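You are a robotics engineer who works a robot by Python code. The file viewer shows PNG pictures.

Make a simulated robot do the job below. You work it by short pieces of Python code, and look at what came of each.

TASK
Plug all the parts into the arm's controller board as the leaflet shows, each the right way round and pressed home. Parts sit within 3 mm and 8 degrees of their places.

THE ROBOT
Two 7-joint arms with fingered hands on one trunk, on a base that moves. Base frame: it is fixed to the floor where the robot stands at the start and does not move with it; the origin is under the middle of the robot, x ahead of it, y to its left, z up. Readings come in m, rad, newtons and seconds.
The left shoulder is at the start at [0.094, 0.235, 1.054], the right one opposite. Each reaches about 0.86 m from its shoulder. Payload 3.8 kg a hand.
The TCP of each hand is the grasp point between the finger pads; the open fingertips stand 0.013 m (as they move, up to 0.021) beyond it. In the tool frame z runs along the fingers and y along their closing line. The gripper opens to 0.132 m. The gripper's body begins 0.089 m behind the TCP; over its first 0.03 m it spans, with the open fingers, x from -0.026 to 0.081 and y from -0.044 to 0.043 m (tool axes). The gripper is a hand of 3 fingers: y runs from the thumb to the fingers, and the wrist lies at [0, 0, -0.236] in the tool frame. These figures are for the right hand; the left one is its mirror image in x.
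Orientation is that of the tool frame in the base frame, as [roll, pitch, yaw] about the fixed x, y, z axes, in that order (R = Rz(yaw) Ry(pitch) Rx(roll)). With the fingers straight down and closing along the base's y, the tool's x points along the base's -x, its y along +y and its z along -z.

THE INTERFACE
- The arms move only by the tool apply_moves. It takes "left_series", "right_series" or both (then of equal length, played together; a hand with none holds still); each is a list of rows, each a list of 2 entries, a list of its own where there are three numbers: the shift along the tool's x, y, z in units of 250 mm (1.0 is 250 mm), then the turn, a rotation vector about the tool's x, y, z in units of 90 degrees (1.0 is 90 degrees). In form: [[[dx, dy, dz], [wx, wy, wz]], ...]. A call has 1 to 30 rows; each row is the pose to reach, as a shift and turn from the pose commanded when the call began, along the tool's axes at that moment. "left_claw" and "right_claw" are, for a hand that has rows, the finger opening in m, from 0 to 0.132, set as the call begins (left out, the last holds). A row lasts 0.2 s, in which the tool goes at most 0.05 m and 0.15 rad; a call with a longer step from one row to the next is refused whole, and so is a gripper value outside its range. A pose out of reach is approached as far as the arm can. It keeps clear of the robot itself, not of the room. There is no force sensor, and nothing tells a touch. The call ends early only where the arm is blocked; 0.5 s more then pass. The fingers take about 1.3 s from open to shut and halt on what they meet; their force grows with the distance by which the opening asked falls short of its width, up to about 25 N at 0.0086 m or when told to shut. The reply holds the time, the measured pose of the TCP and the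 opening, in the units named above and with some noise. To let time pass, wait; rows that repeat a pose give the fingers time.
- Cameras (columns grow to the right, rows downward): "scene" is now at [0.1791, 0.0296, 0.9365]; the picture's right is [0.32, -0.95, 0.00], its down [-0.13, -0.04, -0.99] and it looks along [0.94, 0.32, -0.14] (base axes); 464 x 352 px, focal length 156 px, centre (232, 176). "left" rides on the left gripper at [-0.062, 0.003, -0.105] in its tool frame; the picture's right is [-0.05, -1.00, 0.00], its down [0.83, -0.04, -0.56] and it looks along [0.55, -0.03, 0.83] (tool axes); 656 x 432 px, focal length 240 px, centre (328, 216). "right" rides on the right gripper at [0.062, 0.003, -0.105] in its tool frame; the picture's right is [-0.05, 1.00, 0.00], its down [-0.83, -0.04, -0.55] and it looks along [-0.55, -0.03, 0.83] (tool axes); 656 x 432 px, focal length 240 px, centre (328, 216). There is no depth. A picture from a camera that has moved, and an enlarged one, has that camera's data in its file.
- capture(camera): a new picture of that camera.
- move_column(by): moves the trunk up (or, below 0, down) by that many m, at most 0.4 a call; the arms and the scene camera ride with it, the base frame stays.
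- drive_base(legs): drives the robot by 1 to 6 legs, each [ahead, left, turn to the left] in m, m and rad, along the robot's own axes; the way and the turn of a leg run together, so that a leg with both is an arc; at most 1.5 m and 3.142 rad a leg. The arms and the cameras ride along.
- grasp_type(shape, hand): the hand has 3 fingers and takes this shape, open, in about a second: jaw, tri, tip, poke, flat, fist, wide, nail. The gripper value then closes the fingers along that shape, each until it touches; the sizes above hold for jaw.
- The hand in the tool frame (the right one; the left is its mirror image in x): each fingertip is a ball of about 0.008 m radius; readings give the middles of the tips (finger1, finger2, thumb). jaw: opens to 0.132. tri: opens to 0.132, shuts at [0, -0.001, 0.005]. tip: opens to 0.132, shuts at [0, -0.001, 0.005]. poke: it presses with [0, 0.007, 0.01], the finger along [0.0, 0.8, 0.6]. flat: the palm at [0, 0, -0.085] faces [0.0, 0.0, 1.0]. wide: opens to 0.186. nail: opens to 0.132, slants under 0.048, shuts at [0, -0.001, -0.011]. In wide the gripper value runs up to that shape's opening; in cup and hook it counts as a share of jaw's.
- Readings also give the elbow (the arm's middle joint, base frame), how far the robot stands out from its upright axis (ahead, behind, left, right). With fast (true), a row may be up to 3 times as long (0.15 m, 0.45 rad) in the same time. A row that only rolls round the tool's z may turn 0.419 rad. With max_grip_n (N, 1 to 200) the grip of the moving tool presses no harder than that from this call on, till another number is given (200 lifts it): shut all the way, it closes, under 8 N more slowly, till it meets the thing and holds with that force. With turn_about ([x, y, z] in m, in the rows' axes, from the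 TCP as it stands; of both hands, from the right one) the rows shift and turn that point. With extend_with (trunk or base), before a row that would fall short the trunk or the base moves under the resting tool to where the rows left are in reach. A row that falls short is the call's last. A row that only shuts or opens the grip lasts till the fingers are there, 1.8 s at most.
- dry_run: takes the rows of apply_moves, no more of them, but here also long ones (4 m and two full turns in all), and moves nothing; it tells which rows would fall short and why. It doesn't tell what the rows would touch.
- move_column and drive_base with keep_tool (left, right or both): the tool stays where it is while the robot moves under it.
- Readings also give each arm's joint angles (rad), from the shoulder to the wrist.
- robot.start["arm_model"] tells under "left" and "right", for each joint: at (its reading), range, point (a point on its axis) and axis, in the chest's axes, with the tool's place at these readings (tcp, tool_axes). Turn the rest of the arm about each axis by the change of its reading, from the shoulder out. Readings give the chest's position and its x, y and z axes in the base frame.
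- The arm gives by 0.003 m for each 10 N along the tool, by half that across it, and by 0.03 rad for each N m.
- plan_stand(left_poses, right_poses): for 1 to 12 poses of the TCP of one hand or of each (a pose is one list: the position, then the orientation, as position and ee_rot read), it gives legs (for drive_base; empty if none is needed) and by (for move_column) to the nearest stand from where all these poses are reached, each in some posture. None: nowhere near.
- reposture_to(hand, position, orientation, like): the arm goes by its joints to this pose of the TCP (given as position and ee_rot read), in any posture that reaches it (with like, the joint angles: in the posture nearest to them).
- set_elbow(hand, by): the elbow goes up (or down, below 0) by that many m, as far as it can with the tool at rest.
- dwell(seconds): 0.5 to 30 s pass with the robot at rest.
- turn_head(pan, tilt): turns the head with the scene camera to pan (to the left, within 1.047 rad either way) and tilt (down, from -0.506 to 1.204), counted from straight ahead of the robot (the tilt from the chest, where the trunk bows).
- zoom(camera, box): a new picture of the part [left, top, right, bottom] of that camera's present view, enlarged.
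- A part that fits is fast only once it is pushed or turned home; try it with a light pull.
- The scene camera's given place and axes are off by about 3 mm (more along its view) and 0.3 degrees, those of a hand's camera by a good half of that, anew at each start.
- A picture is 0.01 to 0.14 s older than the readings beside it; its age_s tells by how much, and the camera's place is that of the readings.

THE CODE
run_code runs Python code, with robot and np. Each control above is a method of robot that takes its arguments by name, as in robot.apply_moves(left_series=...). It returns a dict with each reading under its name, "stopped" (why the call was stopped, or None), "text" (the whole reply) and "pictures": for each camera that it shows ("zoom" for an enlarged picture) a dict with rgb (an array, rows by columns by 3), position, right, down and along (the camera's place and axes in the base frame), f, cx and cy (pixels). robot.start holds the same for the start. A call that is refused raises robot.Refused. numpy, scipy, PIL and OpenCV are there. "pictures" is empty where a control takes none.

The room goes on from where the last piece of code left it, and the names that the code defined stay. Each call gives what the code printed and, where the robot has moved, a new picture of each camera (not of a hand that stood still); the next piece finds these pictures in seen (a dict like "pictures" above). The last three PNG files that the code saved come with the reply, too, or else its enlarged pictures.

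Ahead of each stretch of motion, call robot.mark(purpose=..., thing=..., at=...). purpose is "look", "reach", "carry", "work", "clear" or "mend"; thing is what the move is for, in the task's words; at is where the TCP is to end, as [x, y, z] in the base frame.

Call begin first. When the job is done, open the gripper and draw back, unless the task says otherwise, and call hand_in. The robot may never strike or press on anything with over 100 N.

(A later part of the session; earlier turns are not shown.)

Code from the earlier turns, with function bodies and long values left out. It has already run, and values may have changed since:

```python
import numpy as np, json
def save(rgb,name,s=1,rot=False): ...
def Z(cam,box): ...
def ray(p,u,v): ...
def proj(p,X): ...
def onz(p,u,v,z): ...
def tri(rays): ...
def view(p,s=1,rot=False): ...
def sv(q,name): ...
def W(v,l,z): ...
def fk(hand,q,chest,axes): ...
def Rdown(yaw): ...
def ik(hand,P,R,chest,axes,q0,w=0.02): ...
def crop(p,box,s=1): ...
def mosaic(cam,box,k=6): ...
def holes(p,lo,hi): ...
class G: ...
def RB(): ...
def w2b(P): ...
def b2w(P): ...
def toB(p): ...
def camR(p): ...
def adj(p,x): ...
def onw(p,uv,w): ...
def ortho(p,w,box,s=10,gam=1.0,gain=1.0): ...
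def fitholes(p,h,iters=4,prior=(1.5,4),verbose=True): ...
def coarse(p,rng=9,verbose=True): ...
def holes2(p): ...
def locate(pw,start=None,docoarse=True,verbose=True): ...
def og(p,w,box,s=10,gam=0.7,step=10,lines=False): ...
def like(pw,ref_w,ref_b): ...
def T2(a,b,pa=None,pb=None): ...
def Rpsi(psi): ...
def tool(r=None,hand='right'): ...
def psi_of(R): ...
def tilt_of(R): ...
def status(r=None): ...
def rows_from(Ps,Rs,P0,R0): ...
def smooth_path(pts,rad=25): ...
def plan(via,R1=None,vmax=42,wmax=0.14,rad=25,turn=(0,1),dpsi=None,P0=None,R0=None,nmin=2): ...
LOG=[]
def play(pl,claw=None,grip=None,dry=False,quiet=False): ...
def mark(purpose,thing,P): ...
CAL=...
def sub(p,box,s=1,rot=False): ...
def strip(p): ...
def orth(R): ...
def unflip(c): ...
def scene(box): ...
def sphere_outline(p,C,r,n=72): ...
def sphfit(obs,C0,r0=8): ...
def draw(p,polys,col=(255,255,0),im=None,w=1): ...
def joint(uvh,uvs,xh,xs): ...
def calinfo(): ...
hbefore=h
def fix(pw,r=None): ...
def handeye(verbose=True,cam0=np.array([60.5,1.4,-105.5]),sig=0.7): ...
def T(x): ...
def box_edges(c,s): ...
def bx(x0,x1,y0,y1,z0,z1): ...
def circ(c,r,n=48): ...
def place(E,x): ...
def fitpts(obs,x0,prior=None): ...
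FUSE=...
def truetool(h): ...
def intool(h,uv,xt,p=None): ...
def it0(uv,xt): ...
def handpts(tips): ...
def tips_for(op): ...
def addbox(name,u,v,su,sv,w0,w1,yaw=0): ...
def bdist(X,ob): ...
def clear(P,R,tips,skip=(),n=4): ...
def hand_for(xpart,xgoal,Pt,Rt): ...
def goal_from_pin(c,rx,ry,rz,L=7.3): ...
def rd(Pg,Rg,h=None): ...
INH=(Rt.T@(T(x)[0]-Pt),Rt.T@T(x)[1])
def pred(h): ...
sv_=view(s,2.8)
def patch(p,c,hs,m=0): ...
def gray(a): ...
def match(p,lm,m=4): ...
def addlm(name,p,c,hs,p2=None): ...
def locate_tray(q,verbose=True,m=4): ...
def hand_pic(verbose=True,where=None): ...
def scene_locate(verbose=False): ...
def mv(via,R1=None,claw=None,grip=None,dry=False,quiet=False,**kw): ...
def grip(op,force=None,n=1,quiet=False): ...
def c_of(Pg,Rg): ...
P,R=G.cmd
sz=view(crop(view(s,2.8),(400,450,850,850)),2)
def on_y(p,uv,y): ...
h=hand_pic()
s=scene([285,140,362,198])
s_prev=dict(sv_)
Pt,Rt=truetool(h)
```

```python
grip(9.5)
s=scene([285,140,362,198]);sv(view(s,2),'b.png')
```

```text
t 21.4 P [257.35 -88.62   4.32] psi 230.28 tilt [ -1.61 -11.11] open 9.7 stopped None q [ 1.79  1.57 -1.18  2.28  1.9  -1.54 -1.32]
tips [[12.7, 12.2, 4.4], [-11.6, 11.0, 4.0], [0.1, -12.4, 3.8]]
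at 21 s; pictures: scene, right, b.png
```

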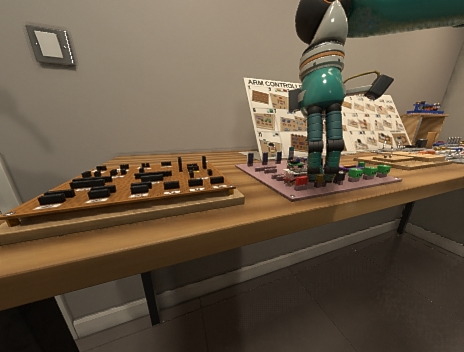

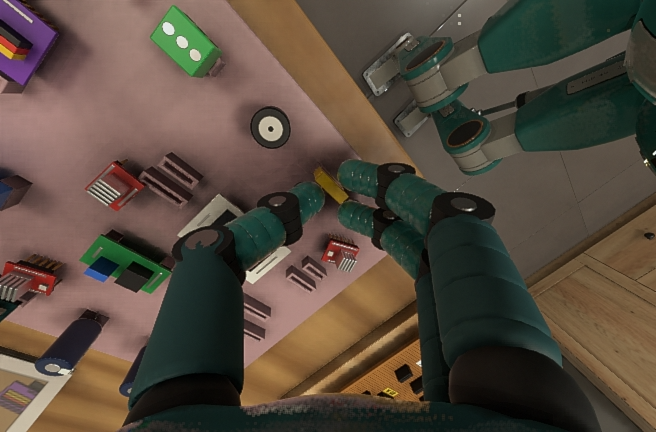

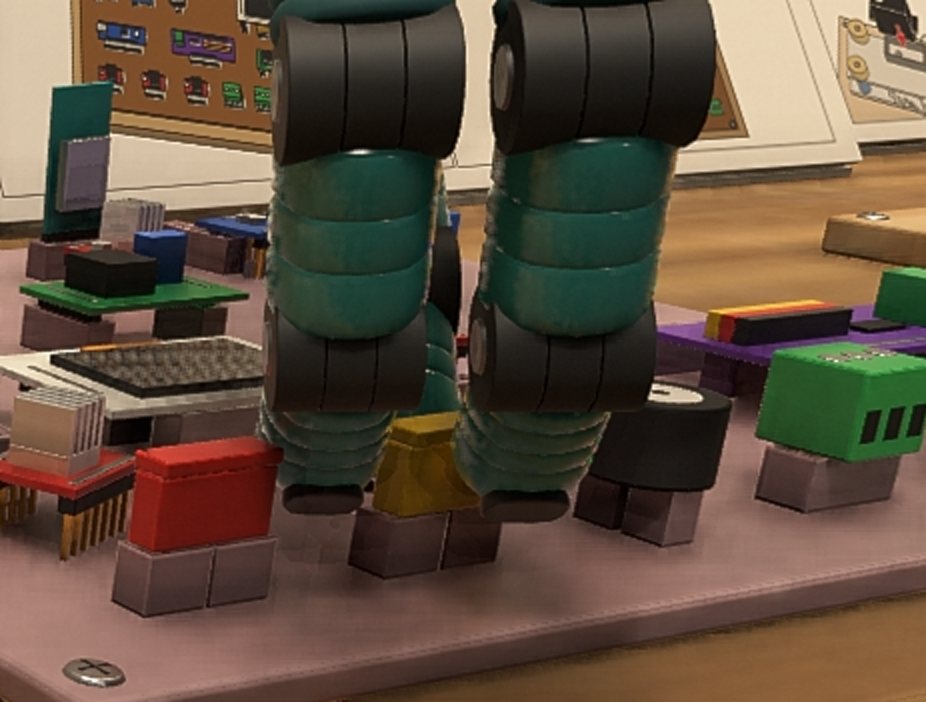

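```python
P,R=G.cmd;Pg,Rg=c_of(np.array([259.8,-92.8,4.6]),Rpsi(270))
mark('mend','yellow fuse',Pg)
mv([P+[0,0,13]],vmax=8)
mv([Pg+[0,0,13],Pg],Rg,claw=13,vmax=6,rad=3,turn=(0,0.45),wmax=0.14)
h=hand_pic();og(h,2.5,(240,-108,280,-78),25,0.8,lines=True,step=5).save('a.png');print(G.r['right_fingertips'])
```

```text
t 22.3 P [257.93 -87.3   16.42] psi 230.28 tilt [ -1.61 -11.11] open 10.1 stopped None q [ 1.81  1.57 -1.16  2.27  1.92 -1.57 -1.33]
t 25.1 P [259.71 -92.87   6.22] psi 270.12 tilt [-0.17 -0.09] open 13.7 stopped None q [ 1.79  1.65 -1.13  2.46  1.75 -1.47 -1.9 ]
tray fix 10 adj [-0.06 -0.56 -0.02  1.06  0.06 -0.11] res {} rms 0.06
true tool [259.65 -93.31   6.2 ] psi 270.11 tilt [-0.17 -0.03] true-cmd [-0.16 -0.71  2.17]
[[0.0117, 0.0135, 0.005], [-0.0126, 0.0143, 0.0062], [0.0006, -0.0153, 0.0032]]
at 25 s; pictures: scene, right, a.png
```

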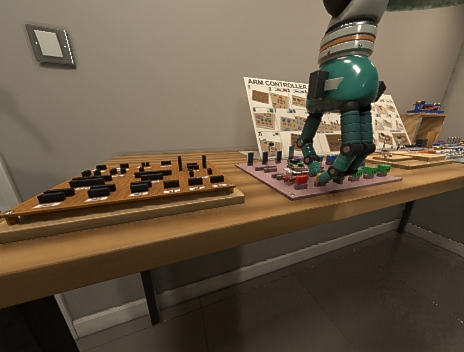

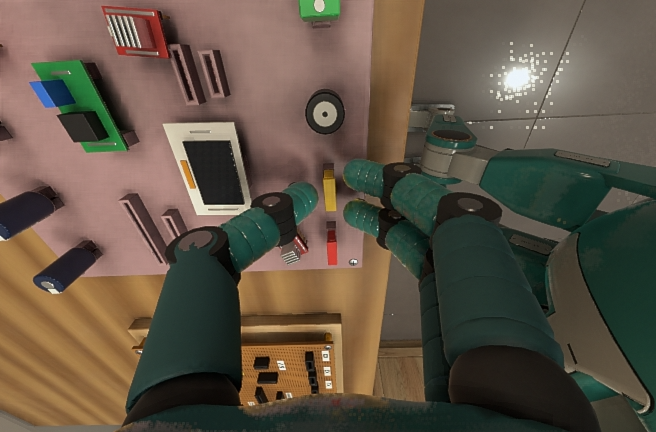

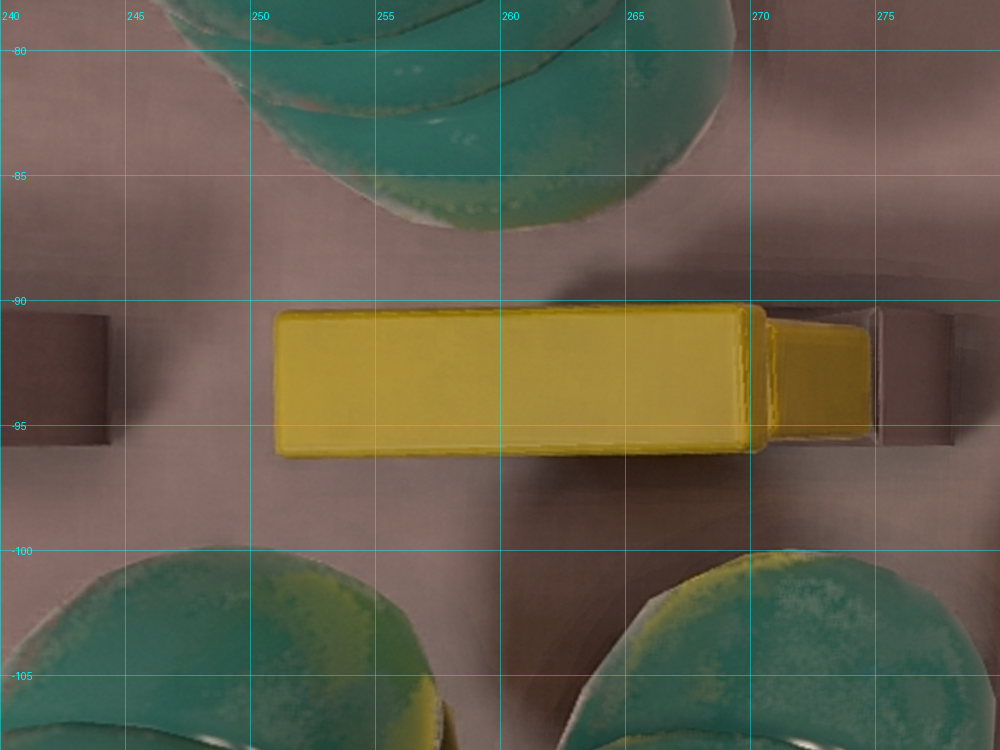

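```python
P,R=G.cmd;mark('mend','yellow fuse',P)
mv([P+[0.75,0.2,-1.7]],vmax=3)
grip(4.0,force=5,n=2)
h=hand_pic();og(h,2.5,(240,-108,280,-78),25,0.8,lines=True,step=5).save('a.png');scene_locate(True);s=scene([285,140,362,198]);sv(view(s,2),'b.png')
```

```text
t 25.8 P [260.3  -91.55   2.62] psi 269.89 tilt [-0.23  0.09] open 13.7 stopped None q [ 1.78  1.66 -1.14  2.45  1.74 -1.47 -1.9 ]
t 26.9 P [260.26 -91.36   2.72] psi 270.06 tilt [-0.11 -0.03] open 5.7 stopped None q [ 1.78  1.66 -1.14  2.45  1.74 -1.47 -1.9 ]
tips [[11.8, 10.4, 3.5], [-12.5, 8.8, 5.5], [0.4, -10.1, 2.3]]
tray fix 9 adj [ 0.67 -1.45  1.33  1.28  0.33  0.67] res {} rms 0.04
true tool [260.9  -92.71   4.07] psi 270.10 tilt [-0.13  0.04] true-cmd [ 0.34 -0.31  1.75]
labels 6 res mm 0.03 [ 0.02 -0.1  -1.96 -1.21 -0.16 -0.02]
holes 1747 of 1913 rms px 0.23 adj [-0.01 -0.16 -0.25  1.27  0.17 -0.09]
scene moved [ 0.02 -0.26 -2.2 ] 1913
at 27 s; pictures: scene, right, a.png, b.png
```

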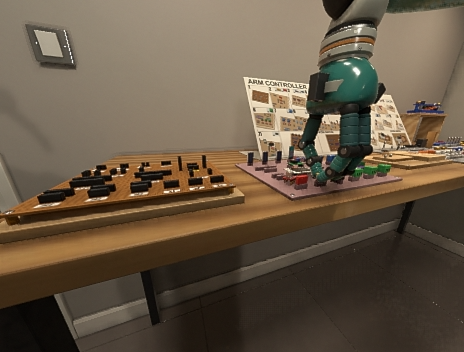

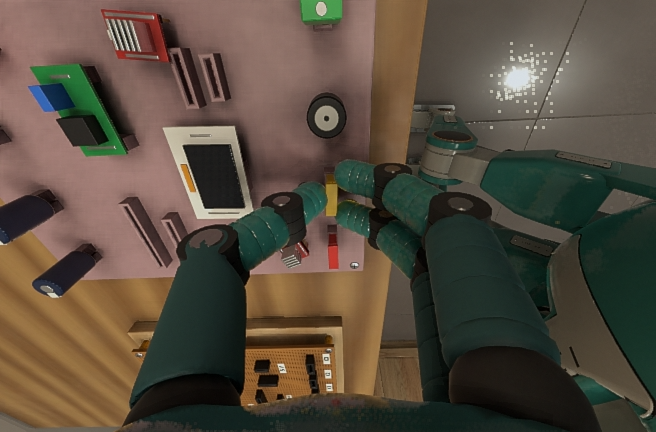

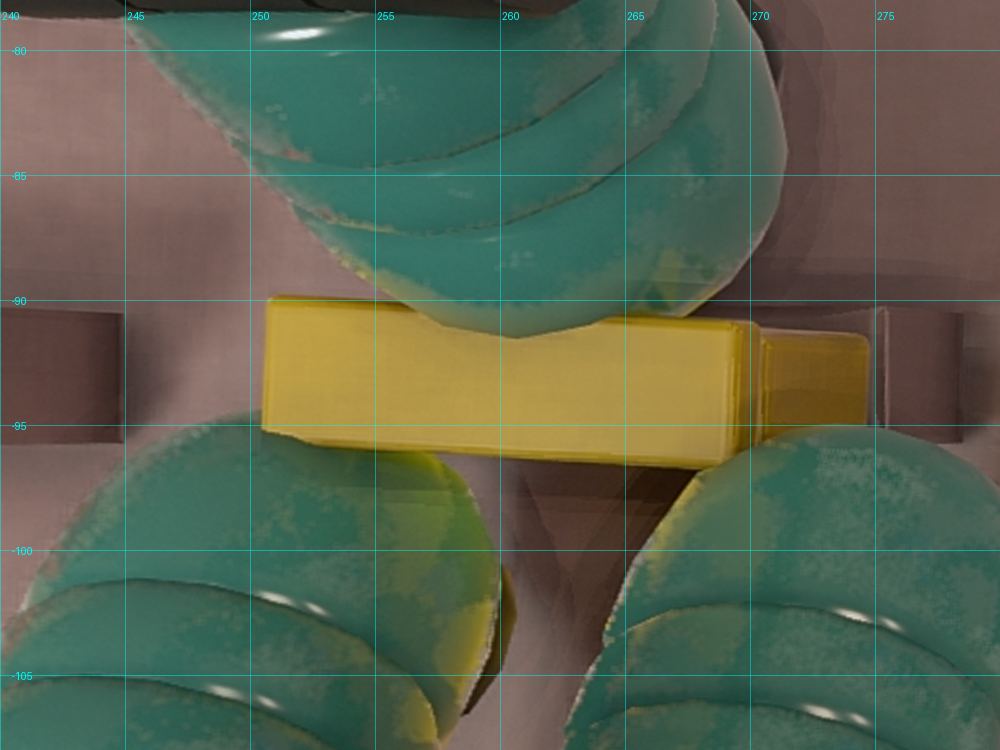

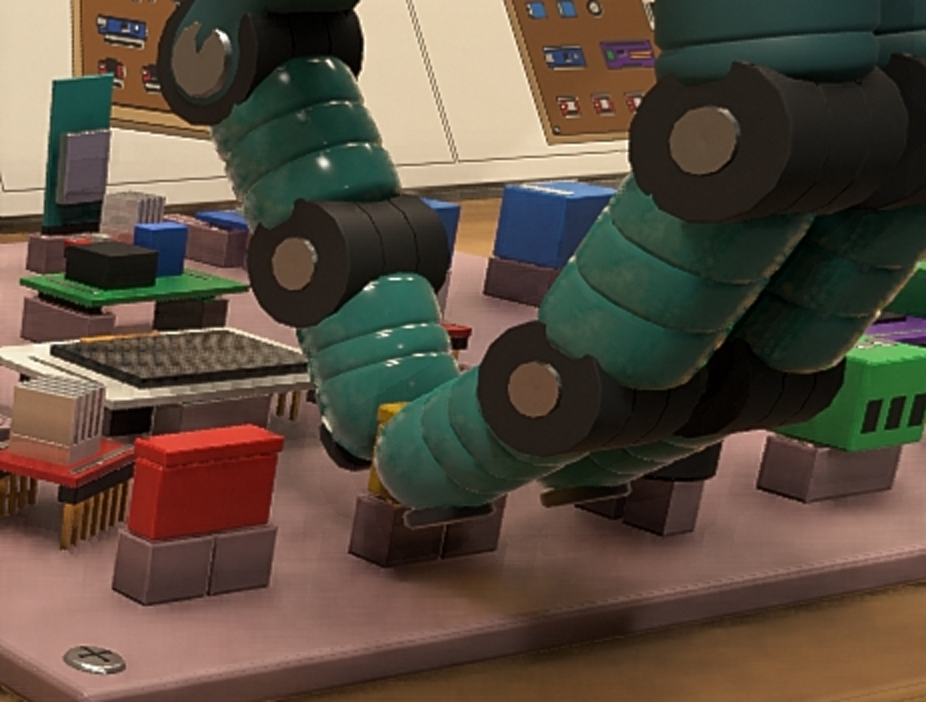

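```python
def hand_ortho(h,w,half=(20,15),s=25,c=None,gam=0.8):
    c=truetool(h)[0] if c is None else c
    return og(h,w,(round(c[0])-half[0],round(c[1])-half[1],round(c[0])+half[0],round(c[1])+half[1]),s,gam,lines=True,step=5)
P,R=G.cmd;mark('carry','yellow fuse',(68,11,37))
mv([P+[0,0,7]],vmax=1.6)
h=hand_pic();dz=truetool(h)[0][2]-4.07;hand_ortho(h,2.5+dz).save('a.png');s=scene([285,140,362,198]);sv(view(s,2),'b.png');print(G.r['right_fingertips'])
```

```text
t 28.8 P [260.99 -92.65  10.72] psi 269.94 tilt [-0.17 -0.03] open 4.9 stopped None q [ 1.79  1.66 -1.13  2.45  1.76 -1.48 -1.9 ]
tray fix 10 adj [-0.01 -0.04  0.08  1.05 -0.55  2.37] res {} rms 0.04
true tool [261.04 -92.73  10.77] psi 270.08 tilt [-0.14  0.03] true-cmd [ 0.48 -0.32  1.44]
[[0.0122, 0.0097, 0.0055], [-0.0125, 0.0088, 0.0055], [0.0004, -0.0101, 0.0023]]
at 29 s; pictures: scene, right, a.png, b.png
```

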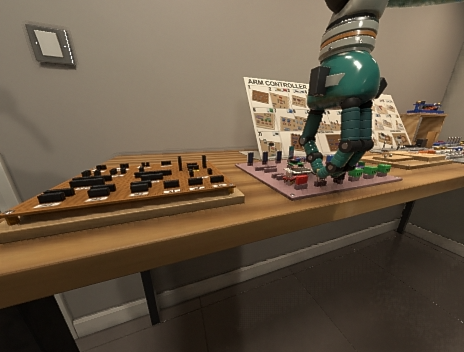

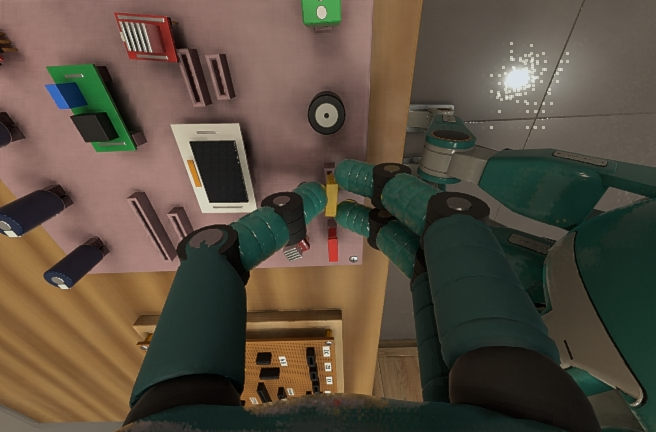

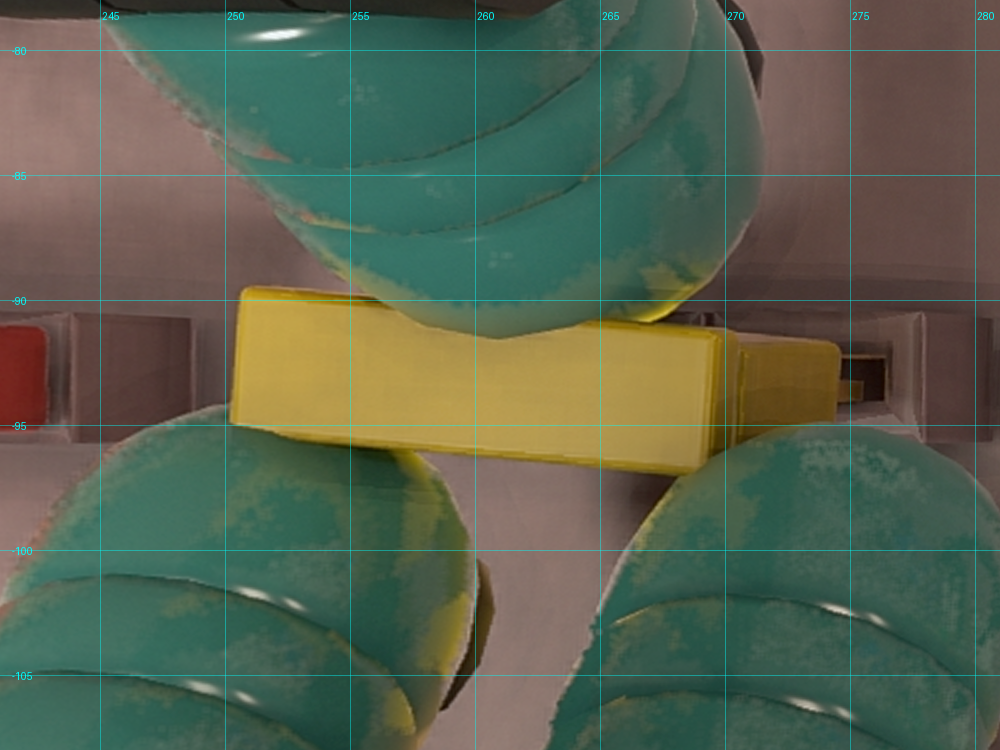

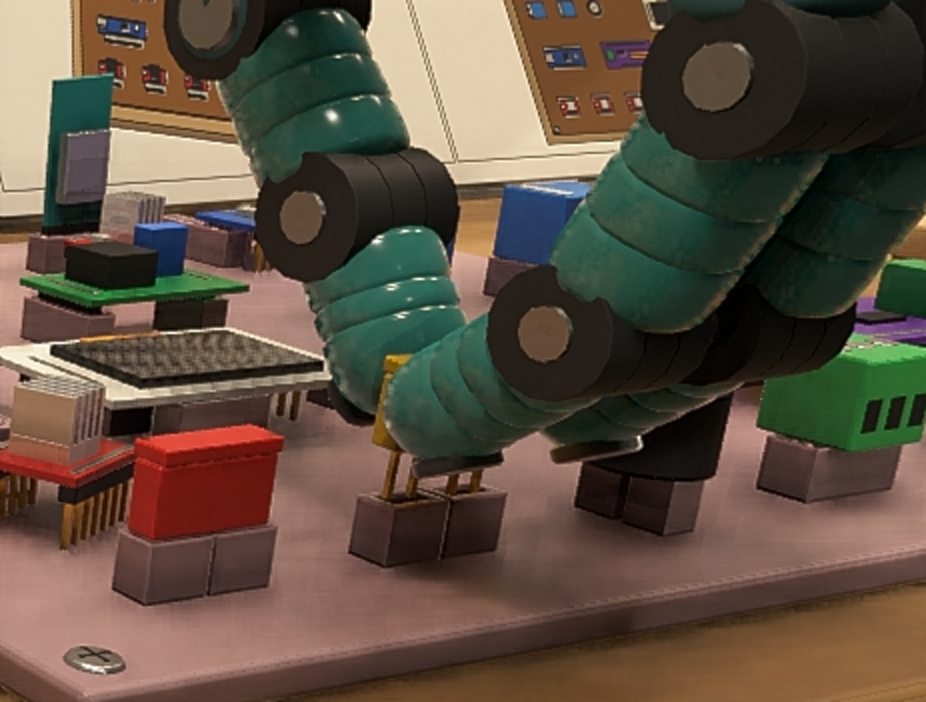

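```python
r=robot.dwell(seconds=1.5);G.r=r
h=hand_pic();dz=truetool(h)[0][2]-4.07;hand_ortho(h,2.5+dz).save('a.png');print(G.r['right_fingertips'],G.r['right_opening'])
```

```text
tray fix 10 adj [ 0.16 -0.21 -0.18  0.35  1.9  -0.59] res {} rms 0.04
true tool [260.96 -92.79  10.55] psi 270.08 tilt [-0.11  0.05] true-cmd [ 0.4  -0.39  1.23]
[[0.0122, 0.0097, 0.0055], [-0.0119, 0.0101, 0.0057], [0.0004, -0.011, 0.0044]] 0.0067
at 30 s; pictures: scene, a.png
```

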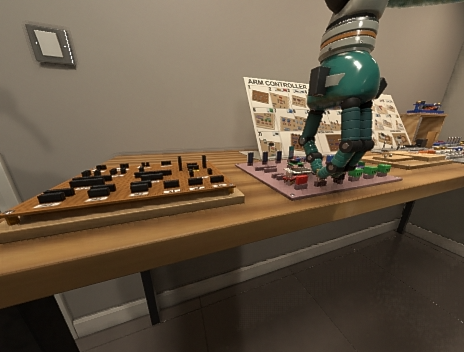

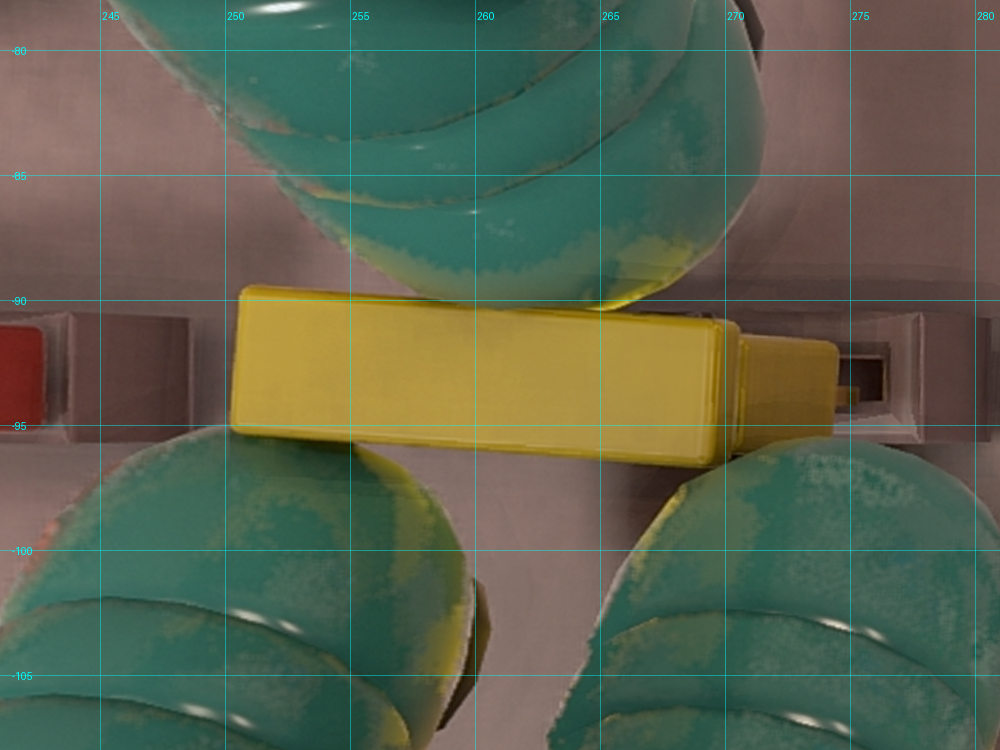

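```python
def set_inhand(x,h=None):
    global INH
    Pt,Rt=truetool(h or G.h);t,Rp=T(x);INH=(Rt.T@(t-Pt),Rt.T@Rp);print('in hand',INH[0].round(2))
def tool_for(xg):
    t,Rp=T(xg);Rt=Rp@INH[1].T;return t-Rt@INH[0],Rt
set_inhand([260.0,-93.0,-3.0,0,0,-4.5])
Pg,Rg=tool_for([68,11,8.5+7.3+5,0,0,0]);print(Pg,psi_of(Rg),clear(Pg-[0,0,12.3],Rg,tips_for(5)),clear(Pg-[0,0,12.3],Rg,tips_for(11)))
Pc,Rc=c_of(Pg,Rg);P,R=G.cmd
mark('carry','yellow fuse',Pg)
mv([(P[0],P[1],58),(Pc[0],Pc[1],58),Pc],Rc,grip=7,vmax=32,rad=25,turn=(0.15,0.85))
h=hand_pic();xp=pred(h);print(xp,G.r['right_fingertips'])
hv=sub(h,[285,140,385,220],2.2);draw(hv,place(FUSE,xp)).save('a.png')
def scene_at(X,half=30,s=3):
    "scene zoom around a board-frame point"
    k=G.sb['f']/156;uv=(proj(G.sb,np.array(X,float))-[G.sb['cx'],G.sb['cy']])/k+[232,176]
    m=scene([uv[0]-38,uv[1]-29,uv[0]+38,uv[1]+29]);c=proj(m,np.array(X,float));d=(np.array(X)-m['position'])@m['along'];r_=half*m['f']/d
    return crop(m,(c[0]-r_,c[1]-r_*0.75,c[0]+r_,c[1]+r_*0.75),1000/(2*r_))
scene_locate();sz=scene_at(xp[:3]-[0,0,4],25);draw(sz,place(FUSE,xp)).save('b.png')
```

```text
in hand [-0.93  0.22 13.56]
[68.939  11.2841 34.3548] 274.58205227471416 [(3.3, 'sF20', 'f1'), (3.4, 'sF10', 'th'), (6.0, 'sdispL', 'f2'), (6.0, 'sdispR', 'f1')] [(1.8, 'sF10', 'th'), (5.3, 'sF20', 'f1'), (5.9, 's5Va', 'f2d'), (8.5, 'sdispL', 'f2')]
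t 33.0 P [67.19 10.87 33.12] psi 274.47 tilt [-0.27 -0.17] open 3.6 stopped None q [ 2.04  0.91 -1.22  1.89  1.71 -1.64 -1.77]
board fix nh 2717 dpos [-0.15 -0.4   0.76] drot [-0.2 -0.3  1.4]
true tool [67.07 10.35 33.86] psi 274.55 tilt [-0.26 -0.18] true-cmd [-1.47 -1.32  0.74]
[66.0932 10.0168 20.3126 -0.2265  0.1465 -0.029 ] [[0.0122, 0.0097, 0.0055], [-0.0128, 0.0081, 0.0047], [-0.0006, -0.0098, 0.0042]]
scene moved [-0.06 -0.19 -1.14] 1908
at 33 s; pictures: scene, right, a.png, b.png
```

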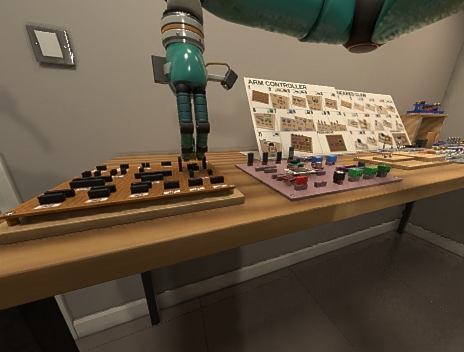

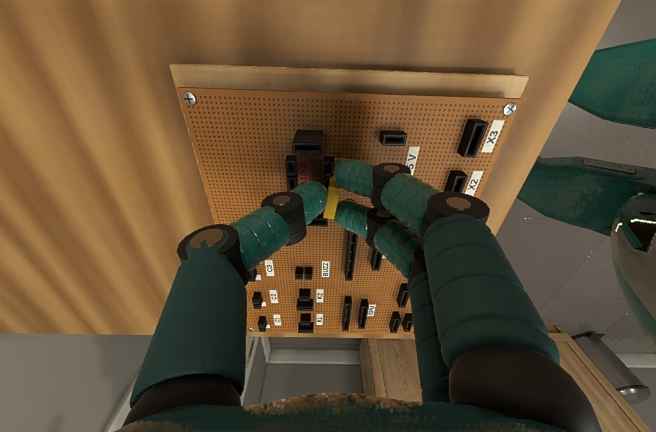

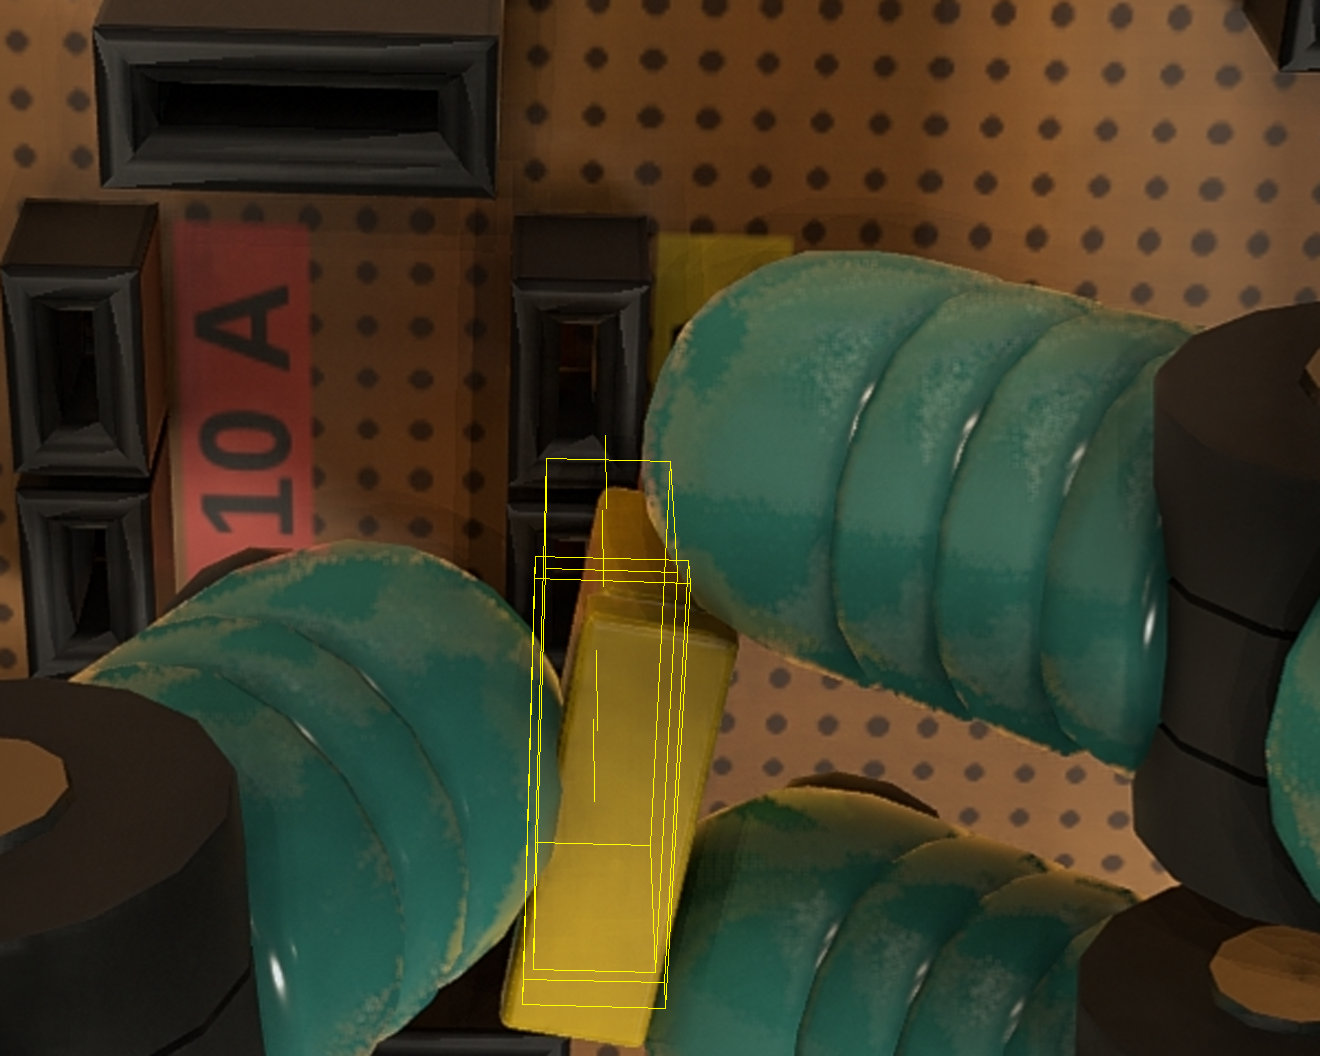

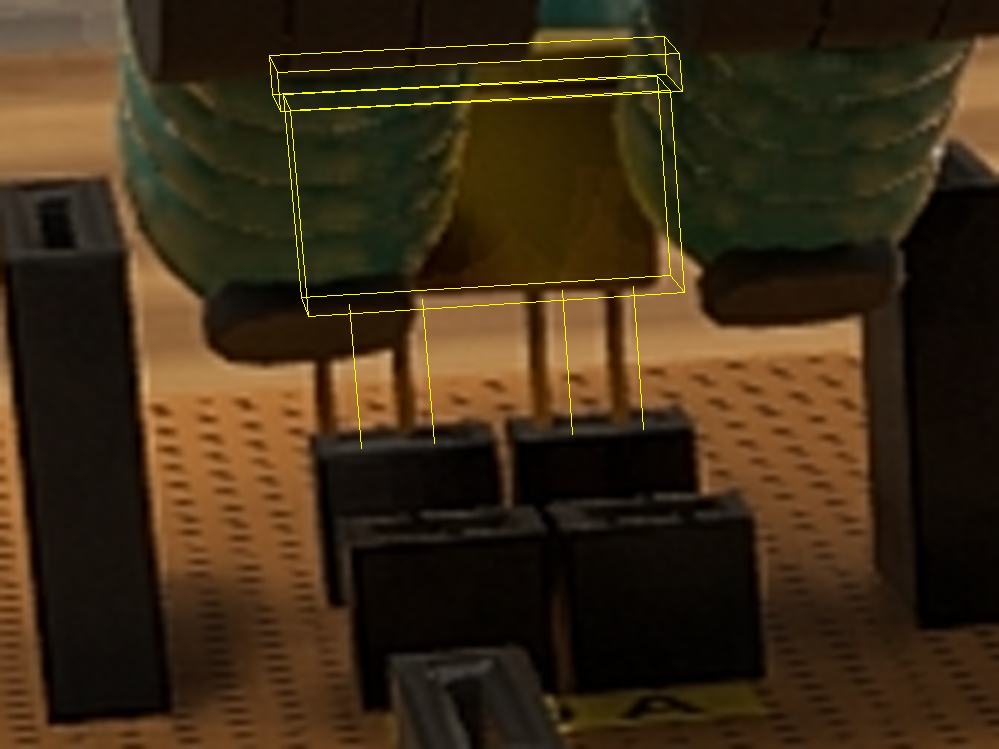

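```python
x,res=fitpts([(hv,[(9.55,2.9,12),(9.55,-2.9,12),(-9.55,-2.9,12),(-9.55,2.9,12),(9.05,2.5,0)],[(585,618),(737,645),(644,1049),(498,1025),(603,486)]),
 (sz,[(-6.9,0,-7.3),(-3.4,0,-7.3),(3.4,0,-7.3),(6.9,0,-7.3),(9.05,-2.5,0)],[(325,434),(406,430),(542,425),(620,422),(659,288)])],xp);print(x,res.round(2))
set_inhand(x);tips=np.array(G.r['right_fingertips'])*1000
for wz in (16,13,11,8.5):
    Pg,Rg=tool_for([68,11.1,wz,0,0,0]);print(wz,Pg.round(2),round(psi_of(Rg),1),tilt_of(Rg).round(1),clear(Pg,Rg,tips),clear(Pg,Rg,tips_for(11),n=2))
draw(hv,place(FUSE,x)+bx(58.2,77.8,8.1,13.9,0,8.5)+bx(58.2,77.8,30.1,35.9,0,8.5)).save('a.png')
```

```text
[64.7466  9.1522 21.1872 -2.2461  0.4259 -8.4983] [ 0.02 -0.25  0.05 -0.24 -0.12  0.2   0.09  0.21 -0.05  0.27  0.41 -0.01 -0.02  0.07  0.21  0.08 -0.11  0.1  -0.36 -0.13]
in hand [-2.35  0.98 12.69]
16 [70.02 12.13 28.74] 283.1 [0.2 2. ] [(1.6, 'sdispR', 'f1'), (5.9, 'sdispL', 'f2'), (8.1, 'sF20', 'f1'), (9.7, 'sF10', 'th')] [(5.1, 'sdispR', 'f1'), (8.4, 'sF10', 'th')]
13 [70.02 12.13 25.74] 283.1 [0.2 2. ] [(1.6, 'sdispR', 'f1'), (5.4, 'sF20', 'f1'), (5.9, 'sdispL', 'f2'), (7.1, 'sF10', 'th')] [(5.1, 'sdispR', 'f1'), (5.5, 'sF10', 'th')]
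11 [70.02 12.13 23.74] 283.1 [0.2 2. ] [(1.6, 'sdispR', 'f1'), (3.7, 'sF20', 'f1'), (5.4, 'sF10', 'th'), (5.9, 'sdispL', 'f2')] [(3.6, 'sF10', 'th'), (5.1, 'sdispR', 'f1')]
8.5 [70.02 12.13 21.24] 283.1 [0.2 2. ] [(1.6, 'sdispR', 'f1'), (1.8, 'sF20', 'f1'), (3.5, 'sF10', 'th'), (5.9, 'sdispL', 'f2')] [(1.3, 'sF10', 'th'), (3.9, 'sF20', 'f1')]
at 33 s; pictures: a.png
```

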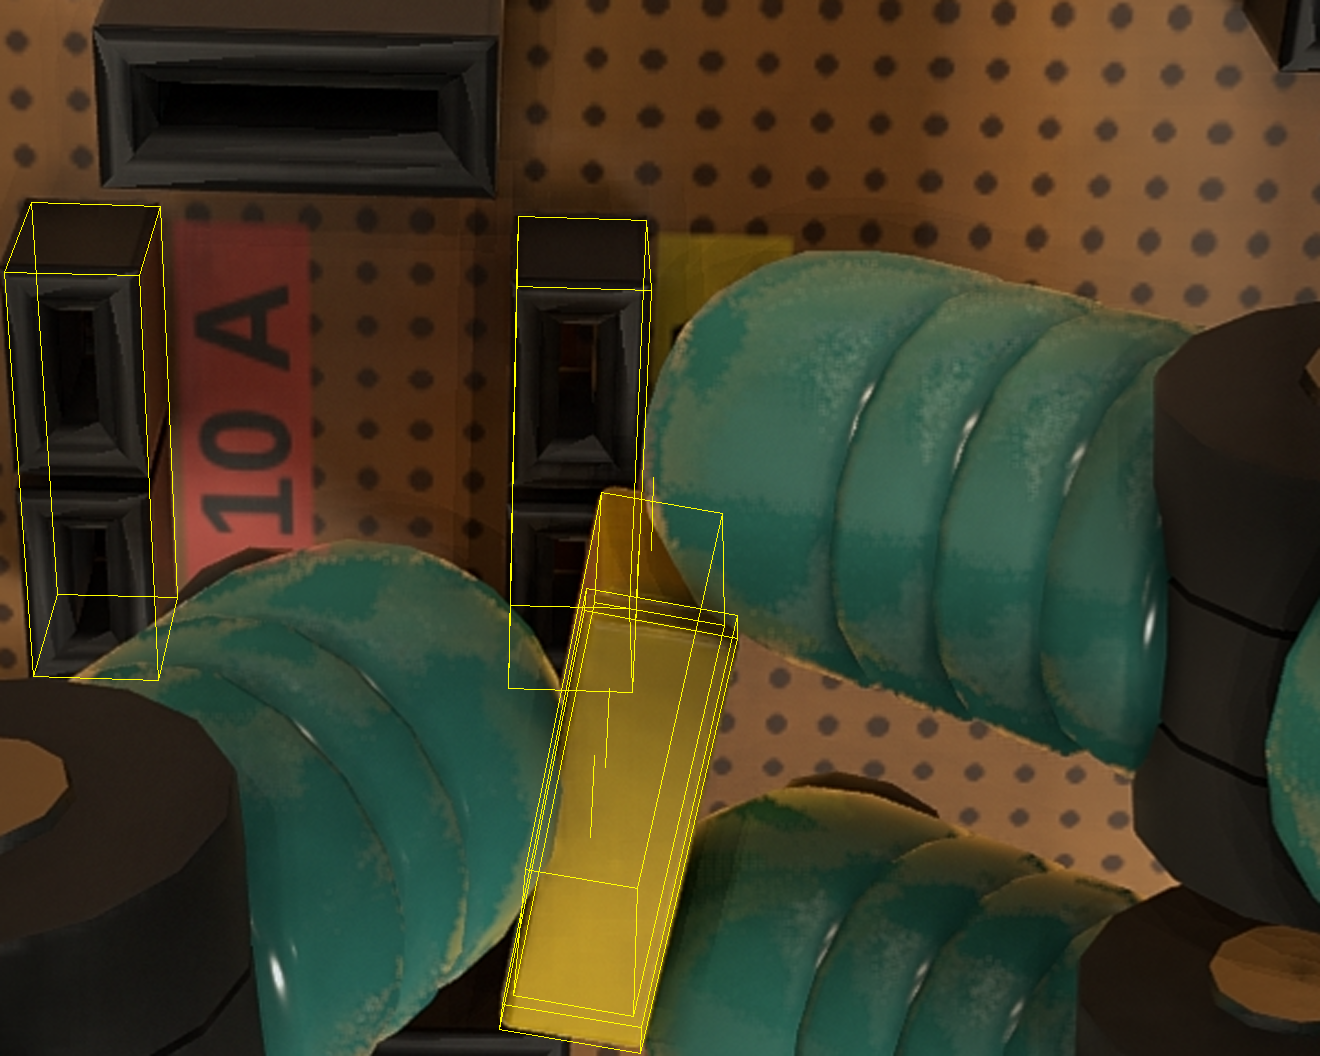

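```python
OFF=np.array([0.05,0.13,0])
Pg,Rg=tool_for([68.05,11.13,16.8,0,0,0]);Pc,Rc=c_of(Pg,Rg)
mark('carry','yellow fuse',Pg);mv([Pc],Rc,vmax=5)
h=hand_pic();xp=pred(h);print(xp,G.r['right_fingertips'])
hv=sub(h,[285,140,385,220],2.2);draw(hv,place(FUSE,xp)).save('a.png')
scene_locate();sz=scene_at(xp[:3]-[0,0,2],25);draw(sz,place(FUSE,xp)).save('b.png')
```

```text
t 33.9 P [72.12 13.45 30.22] psi 282.98 tilt [0.36 2.  ] open 3.2 stopped None q [ 2.03  0.92 -1.22  1.92  1.66 -1.64 -1.9 ]
board fix nh 2627 dpos [-1.29 -1.    0.24] drot [1.4 0.3 1.2]
true tool [70.8  12.53 30.47] psi 283.05 tilt [0.34 2.08] true-cmd [-0.74 -0.95  1.66]
[68.8141 11.5074 17.7174  0.0521 -0.146  -0.0177] [[0.0122, 0.0085, 0.0045], [-0.0128, 0.0081, 0.0047], [-0.0006, -0.0098, 0.0042]]
scene moved [ 0.01 -0.16 -1.15] 1901
at 34 s; pictures: scene, right, a.png, b.png
```

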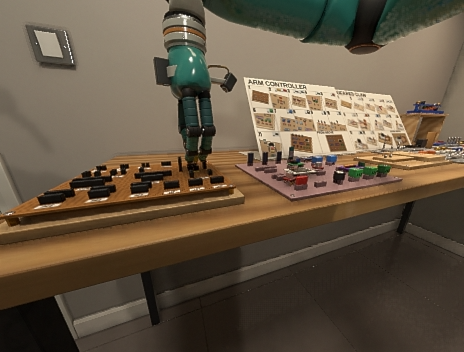

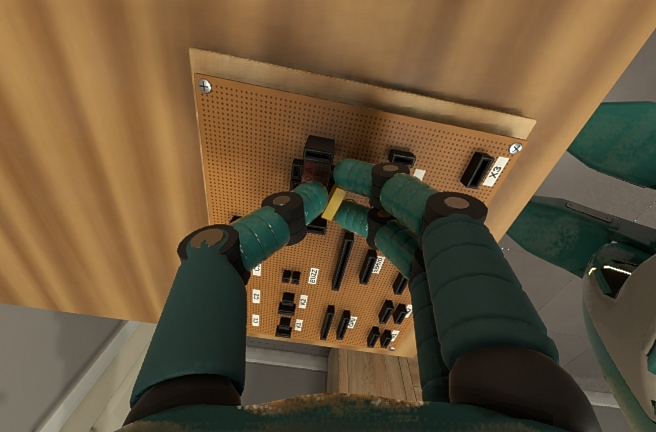

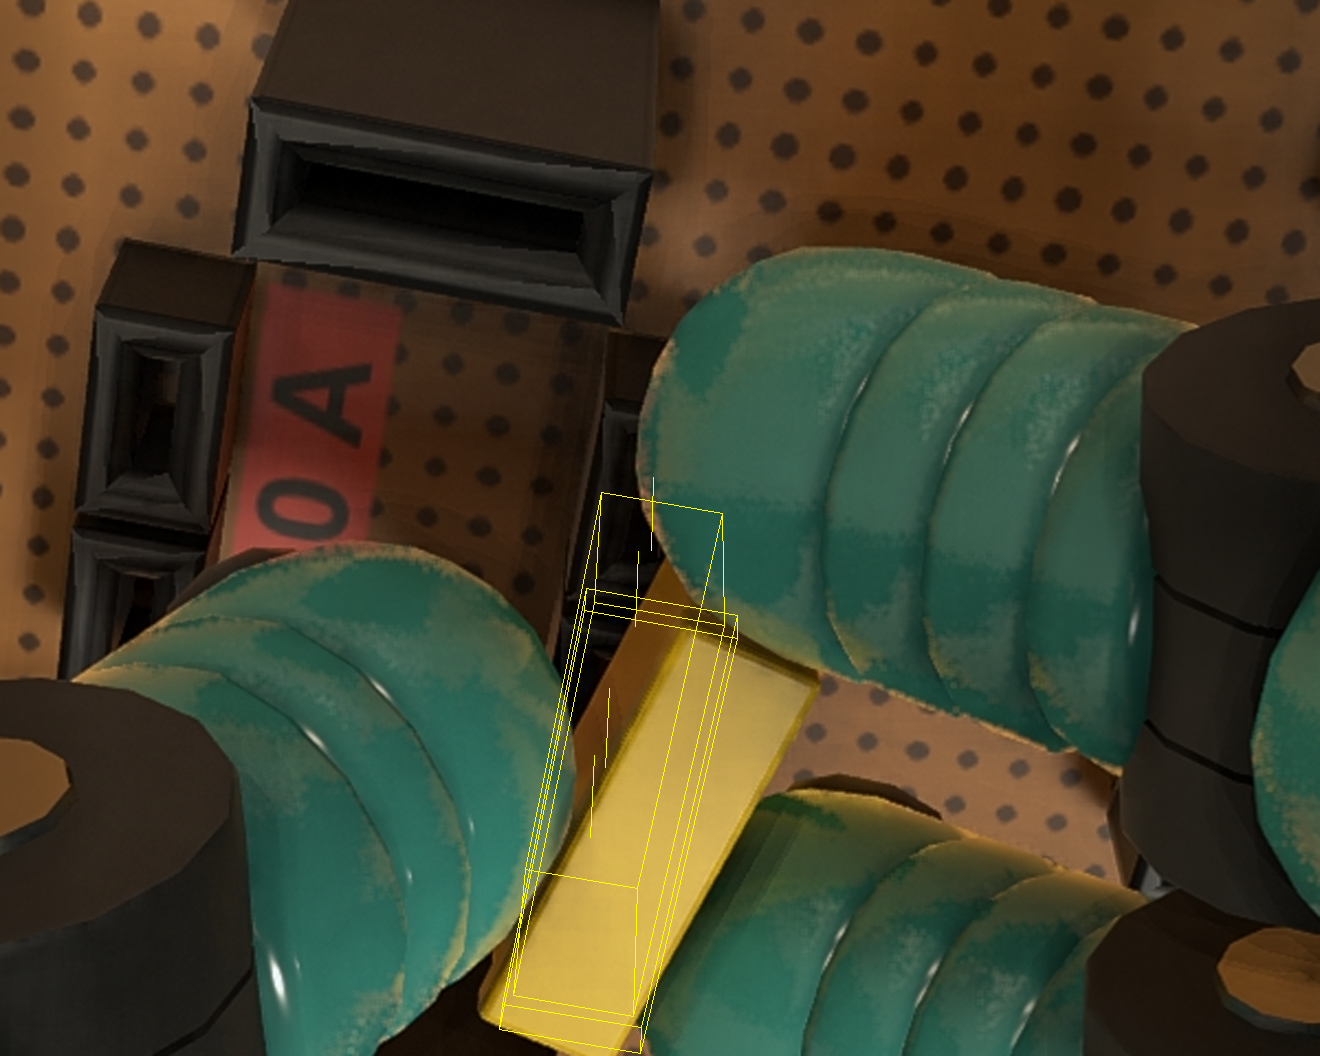

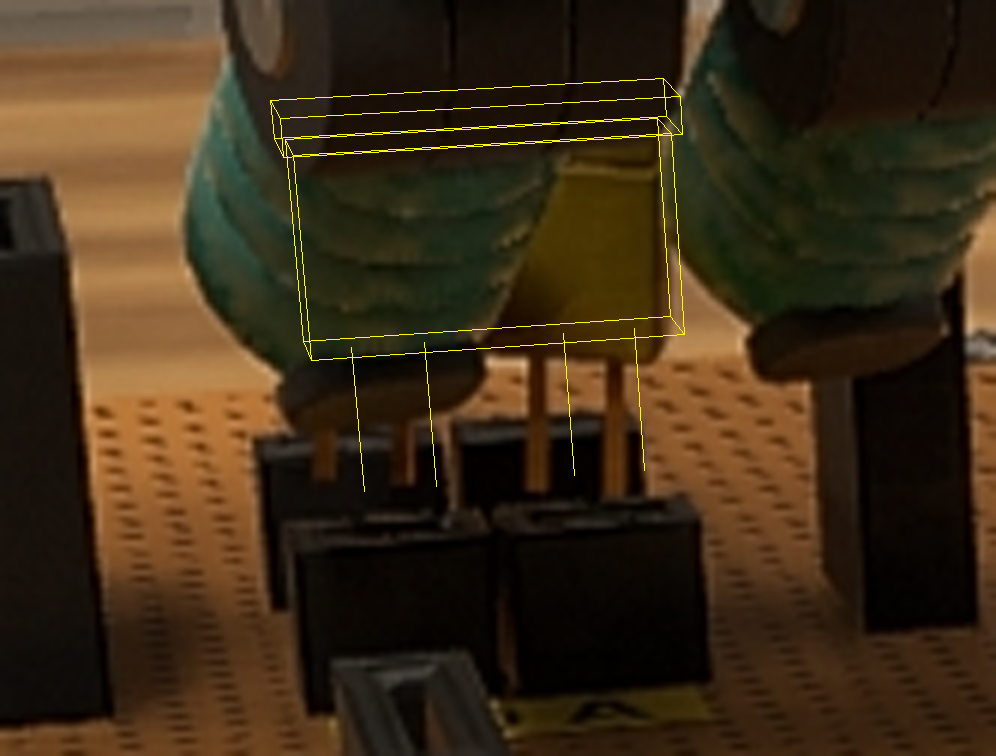

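```python
hv2=sub(h,[285,150,385,230],2.2);sv(hv2,'c.png')
x,res=fitpts([(hv,[(9.55,2.9,12),(9.55,-2.9,12),(-9.55,2.9,12)],[(684,625),(822,682),(476,1014)]),
 (sz,[(-6.9,0,-7.3),(-3.4,0,-7.3),(3.4,0,-7.3),(6.9,0,-7.3),(9.05,-2.5,0),(9.05,-2.5,10.1)],[(324,481),(405,485),(539,492),(617,497),(648,362),(652,176)])],xp);print(x,res.round(2))
set_inhand(x);tips=np.array(G.r['right_fingertips'])*1000;tips[:,0]=[11.5,-11.5,0]
Pt,Rt=truetool(h);t,Rp=T(x);print('tips in fuse frame',[(Rp.T@(Pt+Rt@k-t)).round(1) for k in tips],clear(Pt,Rt,tips))
for wz in (16,13,11,8.5):
    Pg,Rg=tool_for([68,11.1,wz,0,0,0]);print(wz,Pg.round(2),round(psi_of(Rg),1),tilt_of(Rg).round(1),clear(Pg,Rg,tips),clear(Pg,Rg,tips_for(9),n=2))
draw(hv2,place(FUSE,x)).save('a.png');draw(sz,place(FUSE,x)).save('b.png')
```

```text
[ 67.5643  10.9937  17.4606   2.4958   4.1939 -15.0998] [ 0.06 -0.15  0.01 -0.09 -0.07  0.27  0.38  0.02 -0.12  0.01  0.09  0.02 -0.28 -0.05  0.05  0.39 -0.12 -0.35]
in hand [-3.68  1.21 12.92]
tips in fuse frame [array([16.2,  0.8,  9.6]), array([-4.2, -9.7,  8. ]), array([-2.6, 11.5,  8.5])] [(0.7, 'sdispR', 'f1'), (7.2, 'sdispL', 'f2'), (9.8, 'sF20', 'f2'), (11.0, 'sF10', 'th')]
16 [69.77 14.   29.06] 298.2 [ 4.  -0.4] [(-3.5, 'sdispR', 'f1'), (6.7, 'sdispL', 'thd'), (8.9, 'sF20', 'f2'), (9.0, 'sF10', 'th')] [(-1.6, 'sdispR', 'f1'), (5.3, 'sdispL', 'thd')]
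13 [69.77 14.   26.06] 298.2 [ 4.  -0.4] [(-4.0, 'sdispR', 'f1'), (5.4, 'sdispL', 'thd'), (6.2, 'sF20', 'f2'), (6.3, 'sF10', 'th')] [(-1.9, 'sdispR', 'f1'), (4.1, 'sdispL', 'thd')]
11 [69.77 14.   24.06] 298.2 [ 4.  -0.4] [(-4.0, 'sdispR', 'f1'), (4.5, 'sF20', 'f2'), (4.6, 'sF10', 'th'), (4.6, 'sdispL', 'thd')] [(-1.9, 'sdispR', 'f1'), (3.1, 'sF10', 'th')]
8.5 [69.77 14.   21.56] 298.2 [ 4.  -0.4] [(-4.0, 'sdispR', 'f1'), (2.5, 'sF20', 'f2'), (2.6, 'sF10', 'th'), (3.5, 'sdispL', 'thd')] [(-1.9, 'sdispR', 'f1'), (0.8, 'sF10', 'th')]
at 34 s; pictures: c.png, a.png, b.png
```

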